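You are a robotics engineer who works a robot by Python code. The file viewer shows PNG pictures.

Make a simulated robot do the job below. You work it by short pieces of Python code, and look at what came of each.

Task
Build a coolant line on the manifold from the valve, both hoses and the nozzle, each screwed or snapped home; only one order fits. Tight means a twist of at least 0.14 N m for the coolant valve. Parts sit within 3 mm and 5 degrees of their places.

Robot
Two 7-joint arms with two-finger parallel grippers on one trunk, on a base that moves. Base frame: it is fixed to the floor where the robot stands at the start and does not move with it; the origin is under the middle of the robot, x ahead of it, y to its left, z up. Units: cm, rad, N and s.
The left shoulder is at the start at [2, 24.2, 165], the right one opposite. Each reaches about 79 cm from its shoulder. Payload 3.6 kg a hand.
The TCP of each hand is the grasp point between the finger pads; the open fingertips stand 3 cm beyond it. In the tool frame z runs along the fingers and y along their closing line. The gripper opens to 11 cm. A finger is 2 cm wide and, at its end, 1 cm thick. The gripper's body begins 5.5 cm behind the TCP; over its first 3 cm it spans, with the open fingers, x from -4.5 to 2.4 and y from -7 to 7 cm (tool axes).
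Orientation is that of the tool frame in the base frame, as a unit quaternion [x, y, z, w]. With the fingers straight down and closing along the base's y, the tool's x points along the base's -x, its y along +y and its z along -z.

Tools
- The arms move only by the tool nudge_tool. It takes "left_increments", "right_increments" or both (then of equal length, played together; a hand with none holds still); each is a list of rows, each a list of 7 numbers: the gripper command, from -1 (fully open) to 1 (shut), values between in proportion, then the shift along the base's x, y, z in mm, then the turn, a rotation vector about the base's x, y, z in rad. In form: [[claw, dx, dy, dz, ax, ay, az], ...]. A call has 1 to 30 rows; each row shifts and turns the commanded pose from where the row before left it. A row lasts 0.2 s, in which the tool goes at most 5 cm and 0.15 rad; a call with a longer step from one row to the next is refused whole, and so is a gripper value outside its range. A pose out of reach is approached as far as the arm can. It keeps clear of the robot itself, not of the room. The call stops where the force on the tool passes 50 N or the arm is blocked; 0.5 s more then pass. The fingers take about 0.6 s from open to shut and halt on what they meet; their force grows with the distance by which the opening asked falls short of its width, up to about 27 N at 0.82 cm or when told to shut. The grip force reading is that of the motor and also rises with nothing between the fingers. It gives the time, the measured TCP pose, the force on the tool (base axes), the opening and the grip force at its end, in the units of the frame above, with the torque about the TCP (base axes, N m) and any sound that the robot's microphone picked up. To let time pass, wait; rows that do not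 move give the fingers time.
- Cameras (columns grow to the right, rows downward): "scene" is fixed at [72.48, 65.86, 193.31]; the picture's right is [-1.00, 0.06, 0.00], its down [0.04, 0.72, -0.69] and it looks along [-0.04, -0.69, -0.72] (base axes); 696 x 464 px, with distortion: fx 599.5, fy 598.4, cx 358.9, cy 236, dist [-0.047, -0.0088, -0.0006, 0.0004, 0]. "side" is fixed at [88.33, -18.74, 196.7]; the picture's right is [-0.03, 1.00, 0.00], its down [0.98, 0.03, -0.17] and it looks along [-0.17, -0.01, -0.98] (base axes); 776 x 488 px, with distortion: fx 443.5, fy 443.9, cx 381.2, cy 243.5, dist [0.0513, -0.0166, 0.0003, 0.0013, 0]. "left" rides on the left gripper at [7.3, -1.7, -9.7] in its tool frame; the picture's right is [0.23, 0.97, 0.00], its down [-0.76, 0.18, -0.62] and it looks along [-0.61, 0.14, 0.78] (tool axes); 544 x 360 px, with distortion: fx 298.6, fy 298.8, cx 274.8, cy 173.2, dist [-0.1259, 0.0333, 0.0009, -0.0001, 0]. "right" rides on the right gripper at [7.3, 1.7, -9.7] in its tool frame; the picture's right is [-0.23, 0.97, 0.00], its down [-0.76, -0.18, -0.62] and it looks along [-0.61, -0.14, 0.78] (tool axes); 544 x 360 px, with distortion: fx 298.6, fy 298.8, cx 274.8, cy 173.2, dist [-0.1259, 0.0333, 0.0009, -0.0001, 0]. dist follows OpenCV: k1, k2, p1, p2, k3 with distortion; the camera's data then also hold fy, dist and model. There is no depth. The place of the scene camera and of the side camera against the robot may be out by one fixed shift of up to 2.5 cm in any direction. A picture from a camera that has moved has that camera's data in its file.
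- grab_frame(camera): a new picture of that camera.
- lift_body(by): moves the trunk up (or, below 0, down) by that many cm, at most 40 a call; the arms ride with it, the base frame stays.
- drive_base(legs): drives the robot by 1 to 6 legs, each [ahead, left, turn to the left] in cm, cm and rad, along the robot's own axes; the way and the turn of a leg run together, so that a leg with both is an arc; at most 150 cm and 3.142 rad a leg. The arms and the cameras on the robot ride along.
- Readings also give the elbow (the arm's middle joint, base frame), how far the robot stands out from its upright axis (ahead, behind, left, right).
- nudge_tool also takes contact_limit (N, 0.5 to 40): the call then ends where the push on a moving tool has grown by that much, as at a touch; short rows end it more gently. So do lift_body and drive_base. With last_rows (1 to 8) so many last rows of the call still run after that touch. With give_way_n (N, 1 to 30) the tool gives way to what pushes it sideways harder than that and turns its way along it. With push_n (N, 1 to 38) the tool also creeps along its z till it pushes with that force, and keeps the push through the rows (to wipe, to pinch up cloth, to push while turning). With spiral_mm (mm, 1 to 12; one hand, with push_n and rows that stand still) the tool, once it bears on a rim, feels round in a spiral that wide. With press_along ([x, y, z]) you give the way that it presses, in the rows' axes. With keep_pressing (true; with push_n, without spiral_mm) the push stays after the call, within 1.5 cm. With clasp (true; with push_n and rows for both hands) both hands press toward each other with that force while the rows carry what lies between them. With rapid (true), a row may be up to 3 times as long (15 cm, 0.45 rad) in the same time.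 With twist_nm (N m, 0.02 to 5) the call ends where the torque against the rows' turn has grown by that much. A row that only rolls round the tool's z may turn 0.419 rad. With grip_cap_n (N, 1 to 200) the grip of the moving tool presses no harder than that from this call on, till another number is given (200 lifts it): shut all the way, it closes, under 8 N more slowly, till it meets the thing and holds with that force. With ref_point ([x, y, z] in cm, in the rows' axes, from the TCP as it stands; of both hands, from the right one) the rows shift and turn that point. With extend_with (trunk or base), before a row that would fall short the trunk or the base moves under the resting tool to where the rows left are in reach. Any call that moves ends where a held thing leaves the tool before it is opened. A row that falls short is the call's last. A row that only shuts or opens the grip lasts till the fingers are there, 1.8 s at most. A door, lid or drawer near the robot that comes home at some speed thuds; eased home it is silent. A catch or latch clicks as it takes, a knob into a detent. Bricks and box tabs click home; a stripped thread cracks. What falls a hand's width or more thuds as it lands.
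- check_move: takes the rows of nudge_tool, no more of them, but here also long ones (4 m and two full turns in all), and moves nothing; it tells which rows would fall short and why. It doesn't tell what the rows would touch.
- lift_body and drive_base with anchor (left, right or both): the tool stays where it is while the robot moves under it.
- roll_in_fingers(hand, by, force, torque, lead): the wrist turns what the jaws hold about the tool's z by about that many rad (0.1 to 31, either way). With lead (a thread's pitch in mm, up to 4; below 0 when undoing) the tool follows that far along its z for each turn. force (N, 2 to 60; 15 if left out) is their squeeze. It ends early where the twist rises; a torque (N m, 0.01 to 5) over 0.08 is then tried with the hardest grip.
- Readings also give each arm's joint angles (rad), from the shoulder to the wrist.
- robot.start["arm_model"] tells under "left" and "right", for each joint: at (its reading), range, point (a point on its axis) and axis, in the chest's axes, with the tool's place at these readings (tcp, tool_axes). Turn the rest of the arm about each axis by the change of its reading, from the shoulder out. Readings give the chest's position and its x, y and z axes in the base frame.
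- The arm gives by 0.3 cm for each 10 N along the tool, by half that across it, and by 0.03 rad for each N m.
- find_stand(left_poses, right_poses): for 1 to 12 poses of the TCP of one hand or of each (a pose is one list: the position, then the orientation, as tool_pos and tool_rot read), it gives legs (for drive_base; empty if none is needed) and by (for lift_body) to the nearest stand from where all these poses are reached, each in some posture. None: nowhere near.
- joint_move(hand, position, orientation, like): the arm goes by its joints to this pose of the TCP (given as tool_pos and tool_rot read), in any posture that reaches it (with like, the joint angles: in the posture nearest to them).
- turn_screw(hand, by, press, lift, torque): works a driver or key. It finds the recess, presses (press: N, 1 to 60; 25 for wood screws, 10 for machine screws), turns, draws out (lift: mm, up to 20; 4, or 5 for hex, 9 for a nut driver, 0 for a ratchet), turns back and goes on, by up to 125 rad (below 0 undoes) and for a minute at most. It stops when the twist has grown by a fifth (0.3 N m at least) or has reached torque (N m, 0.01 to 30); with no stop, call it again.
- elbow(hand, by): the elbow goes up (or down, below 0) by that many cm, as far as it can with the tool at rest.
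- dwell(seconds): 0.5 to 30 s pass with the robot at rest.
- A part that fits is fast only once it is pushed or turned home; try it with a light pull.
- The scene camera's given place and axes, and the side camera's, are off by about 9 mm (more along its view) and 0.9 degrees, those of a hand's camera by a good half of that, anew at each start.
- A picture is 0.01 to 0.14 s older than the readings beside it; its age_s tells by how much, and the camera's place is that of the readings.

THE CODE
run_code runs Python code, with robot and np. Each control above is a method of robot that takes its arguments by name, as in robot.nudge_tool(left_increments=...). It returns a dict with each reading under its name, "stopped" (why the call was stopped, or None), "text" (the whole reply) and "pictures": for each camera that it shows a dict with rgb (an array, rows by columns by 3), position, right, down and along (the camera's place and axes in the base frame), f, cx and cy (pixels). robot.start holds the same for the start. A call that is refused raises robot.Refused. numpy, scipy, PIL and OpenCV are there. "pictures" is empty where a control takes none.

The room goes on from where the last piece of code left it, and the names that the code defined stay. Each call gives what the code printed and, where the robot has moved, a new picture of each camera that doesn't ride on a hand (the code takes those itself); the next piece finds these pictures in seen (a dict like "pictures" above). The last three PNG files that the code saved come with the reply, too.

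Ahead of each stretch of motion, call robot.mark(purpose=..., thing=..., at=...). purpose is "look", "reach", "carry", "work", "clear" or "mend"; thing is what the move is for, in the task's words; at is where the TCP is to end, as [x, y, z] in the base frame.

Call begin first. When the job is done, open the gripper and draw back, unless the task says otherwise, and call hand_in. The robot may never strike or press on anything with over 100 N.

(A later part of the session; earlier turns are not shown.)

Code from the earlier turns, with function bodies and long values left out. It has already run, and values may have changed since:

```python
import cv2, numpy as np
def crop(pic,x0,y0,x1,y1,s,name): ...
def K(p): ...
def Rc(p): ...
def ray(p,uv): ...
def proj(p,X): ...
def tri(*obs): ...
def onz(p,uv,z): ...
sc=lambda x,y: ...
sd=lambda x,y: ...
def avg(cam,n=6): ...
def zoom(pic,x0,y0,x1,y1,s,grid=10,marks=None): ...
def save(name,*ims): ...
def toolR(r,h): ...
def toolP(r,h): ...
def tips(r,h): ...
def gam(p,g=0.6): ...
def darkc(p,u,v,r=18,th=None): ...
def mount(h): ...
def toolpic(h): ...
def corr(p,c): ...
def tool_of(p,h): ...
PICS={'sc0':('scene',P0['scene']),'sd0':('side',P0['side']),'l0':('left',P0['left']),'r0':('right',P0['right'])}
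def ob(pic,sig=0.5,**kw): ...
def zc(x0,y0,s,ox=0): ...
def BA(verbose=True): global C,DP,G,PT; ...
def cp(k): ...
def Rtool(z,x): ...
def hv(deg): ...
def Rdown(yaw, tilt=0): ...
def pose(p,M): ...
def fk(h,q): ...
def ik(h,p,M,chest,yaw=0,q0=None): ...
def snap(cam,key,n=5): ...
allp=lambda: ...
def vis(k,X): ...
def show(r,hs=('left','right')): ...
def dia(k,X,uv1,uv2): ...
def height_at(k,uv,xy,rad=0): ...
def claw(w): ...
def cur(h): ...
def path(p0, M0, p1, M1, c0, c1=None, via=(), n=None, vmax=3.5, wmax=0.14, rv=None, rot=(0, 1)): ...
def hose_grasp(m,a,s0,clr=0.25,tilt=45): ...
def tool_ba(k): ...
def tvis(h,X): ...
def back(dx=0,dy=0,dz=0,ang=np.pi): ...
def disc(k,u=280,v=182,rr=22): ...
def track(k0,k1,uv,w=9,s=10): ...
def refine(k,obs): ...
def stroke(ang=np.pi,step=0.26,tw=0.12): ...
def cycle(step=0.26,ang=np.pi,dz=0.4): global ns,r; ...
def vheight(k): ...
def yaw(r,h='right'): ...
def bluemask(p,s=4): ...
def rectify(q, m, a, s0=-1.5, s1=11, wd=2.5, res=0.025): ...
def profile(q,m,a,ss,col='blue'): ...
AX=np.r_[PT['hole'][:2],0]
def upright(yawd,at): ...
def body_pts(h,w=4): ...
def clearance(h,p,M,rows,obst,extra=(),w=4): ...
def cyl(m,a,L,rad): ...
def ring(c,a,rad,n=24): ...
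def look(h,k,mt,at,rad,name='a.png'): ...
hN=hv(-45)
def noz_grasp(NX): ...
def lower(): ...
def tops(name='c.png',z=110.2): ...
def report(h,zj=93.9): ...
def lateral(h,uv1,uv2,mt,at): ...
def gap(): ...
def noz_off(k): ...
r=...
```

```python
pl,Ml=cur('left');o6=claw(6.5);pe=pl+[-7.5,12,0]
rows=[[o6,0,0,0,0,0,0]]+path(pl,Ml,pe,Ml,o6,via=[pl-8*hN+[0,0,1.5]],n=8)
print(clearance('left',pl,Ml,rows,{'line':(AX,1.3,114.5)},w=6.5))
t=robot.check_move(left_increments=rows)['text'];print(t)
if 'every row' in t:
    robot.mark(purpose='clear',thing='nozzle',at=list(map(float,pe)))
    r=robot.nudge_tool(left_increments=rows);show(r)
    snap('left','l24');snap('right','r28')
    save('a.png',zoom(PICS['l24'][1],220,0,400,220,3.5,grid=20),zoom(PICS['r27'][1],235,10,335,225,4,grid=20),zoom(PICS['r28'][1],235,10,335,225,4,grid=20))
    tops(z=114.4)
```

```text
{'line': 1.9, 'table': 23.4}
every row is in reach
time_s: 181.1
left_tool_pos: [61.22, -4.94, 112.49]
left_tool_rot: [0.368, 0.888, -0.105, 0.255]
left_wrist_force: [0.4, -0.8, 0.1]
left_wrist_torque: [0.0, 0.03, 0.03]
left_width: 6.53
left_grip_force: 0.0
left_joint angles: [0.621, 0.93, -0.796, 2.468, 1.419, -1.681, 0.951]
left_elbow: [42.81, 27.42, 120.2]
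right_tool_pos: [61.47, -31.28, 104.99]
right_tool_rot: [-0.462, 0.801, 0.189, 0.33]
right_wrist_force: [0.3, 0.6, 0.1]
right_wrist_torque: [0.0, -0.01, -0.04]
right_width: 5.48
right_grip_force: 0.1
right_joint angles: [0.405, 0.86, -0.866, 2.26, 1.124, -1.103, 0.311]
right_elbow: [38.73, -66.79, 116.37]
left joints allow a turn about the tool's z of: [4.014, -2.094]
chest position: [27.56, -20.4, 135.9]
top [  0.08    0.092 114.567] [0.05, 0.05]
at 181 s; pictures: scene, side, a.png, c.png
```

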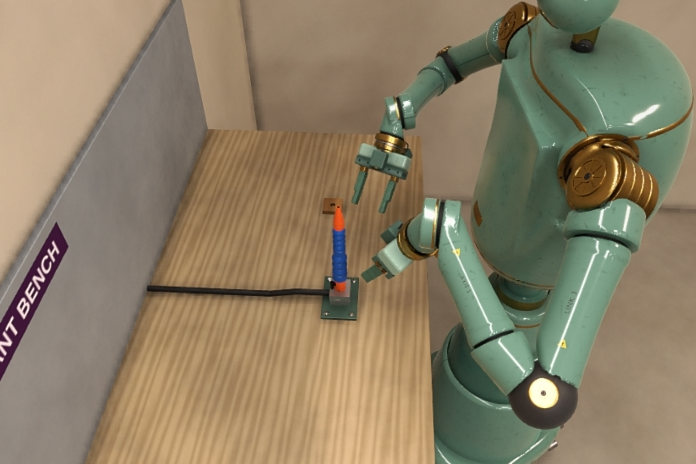

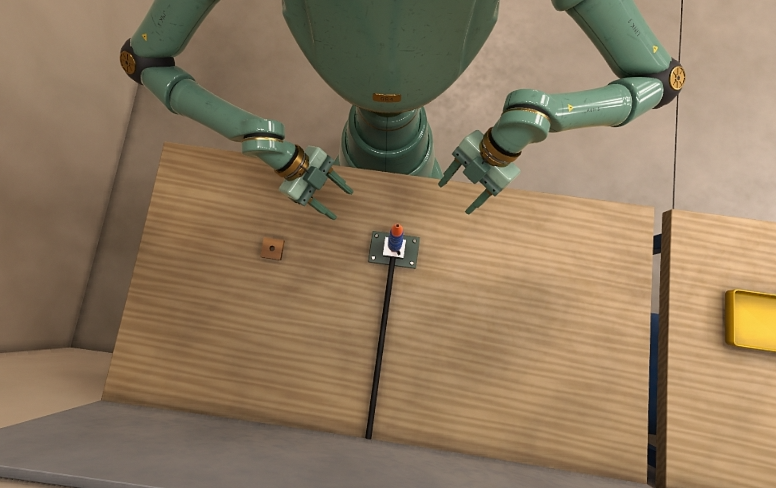

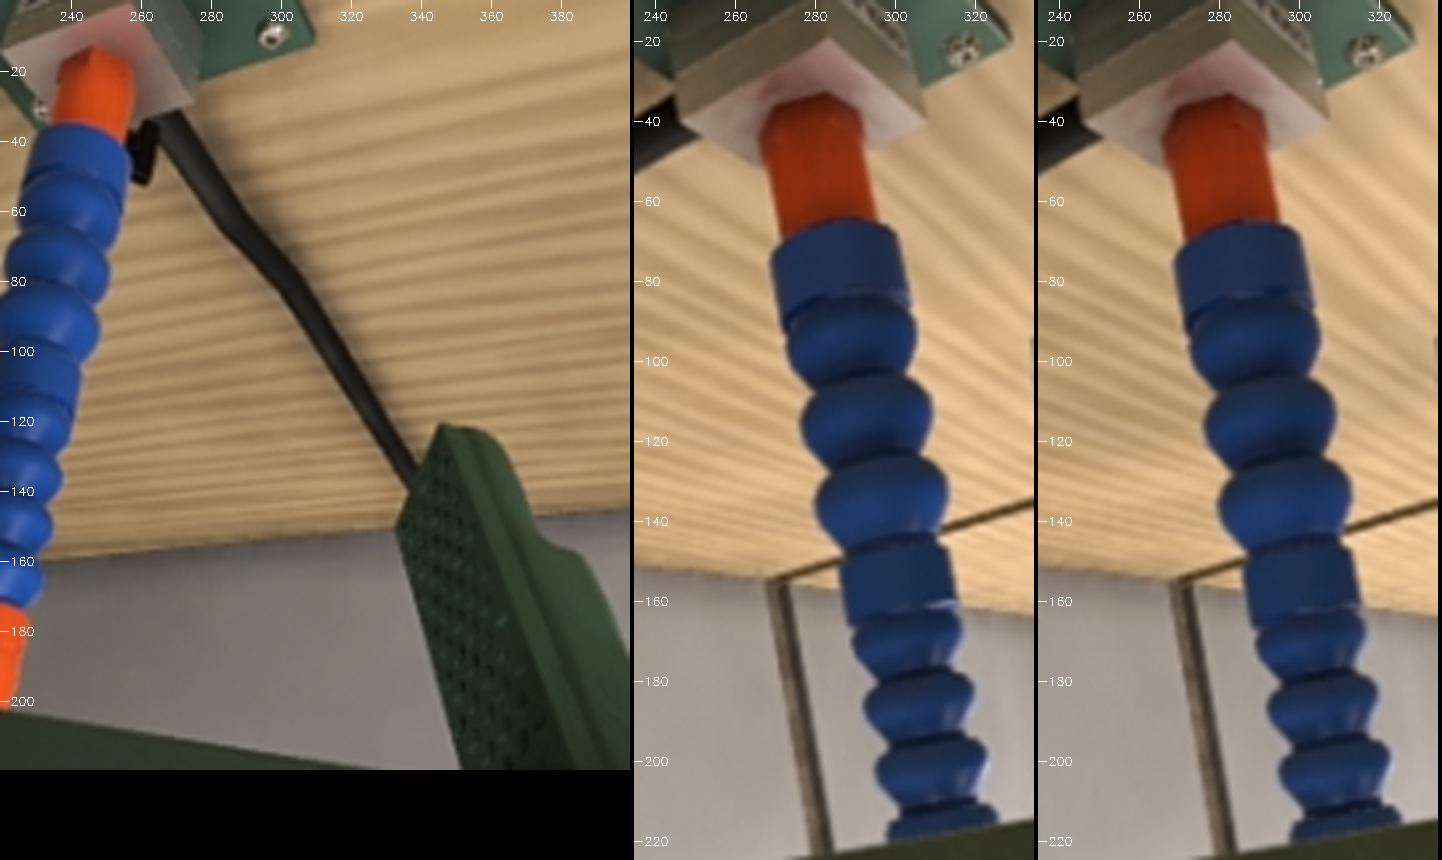

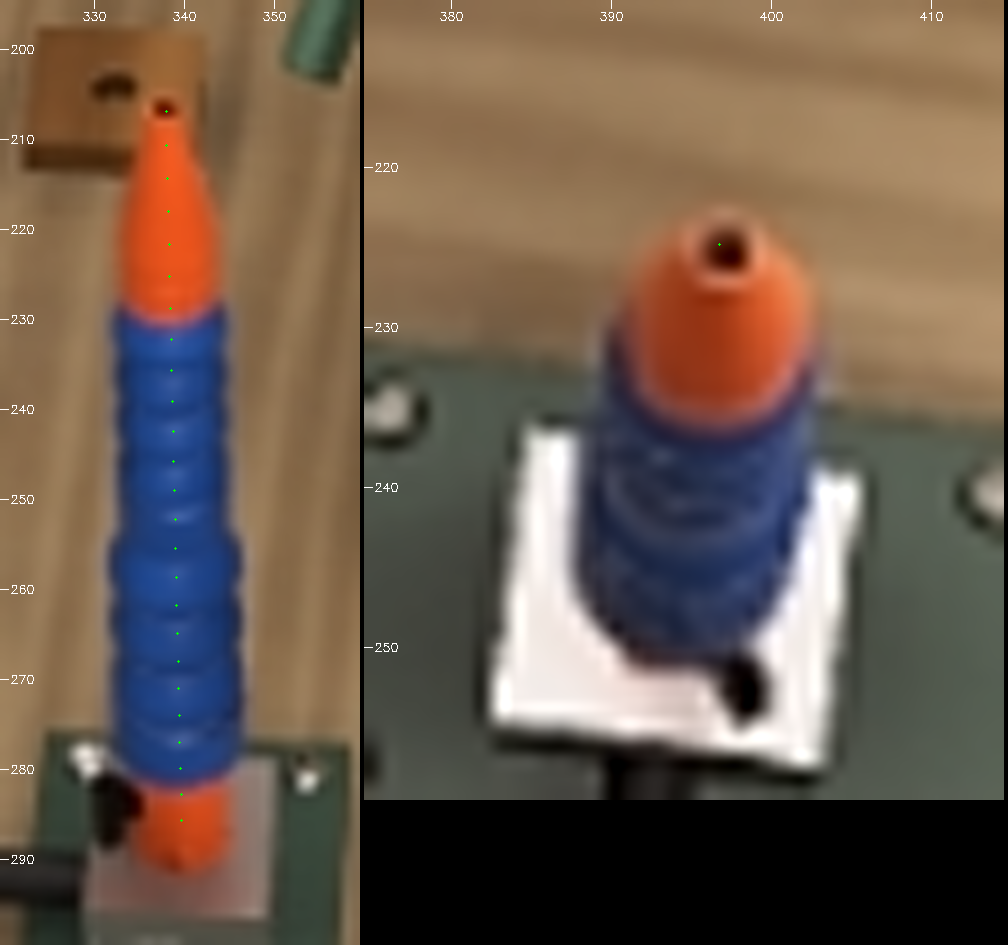

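```python
def hexpts(h0): return np.array([AX+1.39*hv(h0+60*i)+[0,0,z] for i in range(6) for z in(89.9,90.6)]+[AX+2.5*hv(h0)+[0,0,z] for z in(91.3,93.55)])
ims=[]
for k in('r13','l12','l14','l24','r28'):
    u,v=proj(cp(k),AX+[0,0,91.3])[0];w=60 if k=='r13' else 30;y0=max(0,int(v)-w)
    ims.append(zoom(gam(PICS[k][1],0.8),int(u)-w,y0,int(u)+w,y0+2*w,150/w,grid=0,marks=proj(cp(k),hexpts(36))))
save('a.png',*ims)
```

```text
at 181 s; pictures: a.png
```

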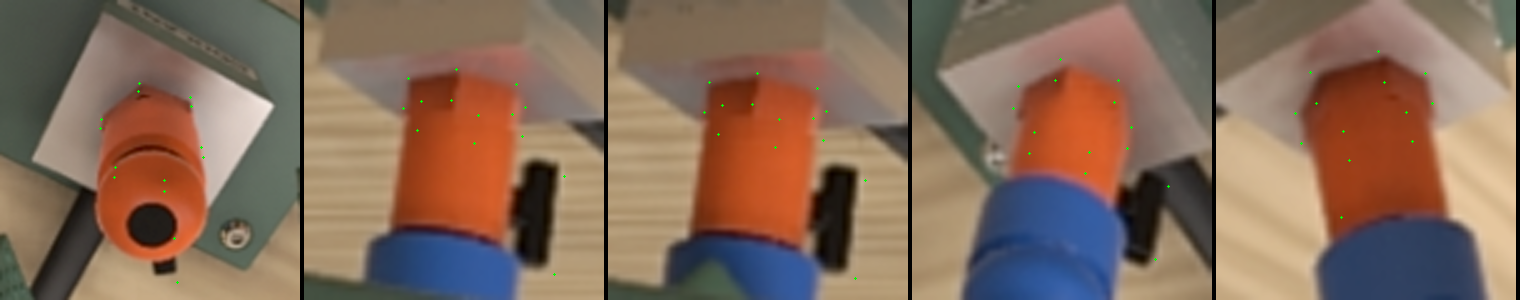

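Request:
hand_in()

```text
Handed in.
```

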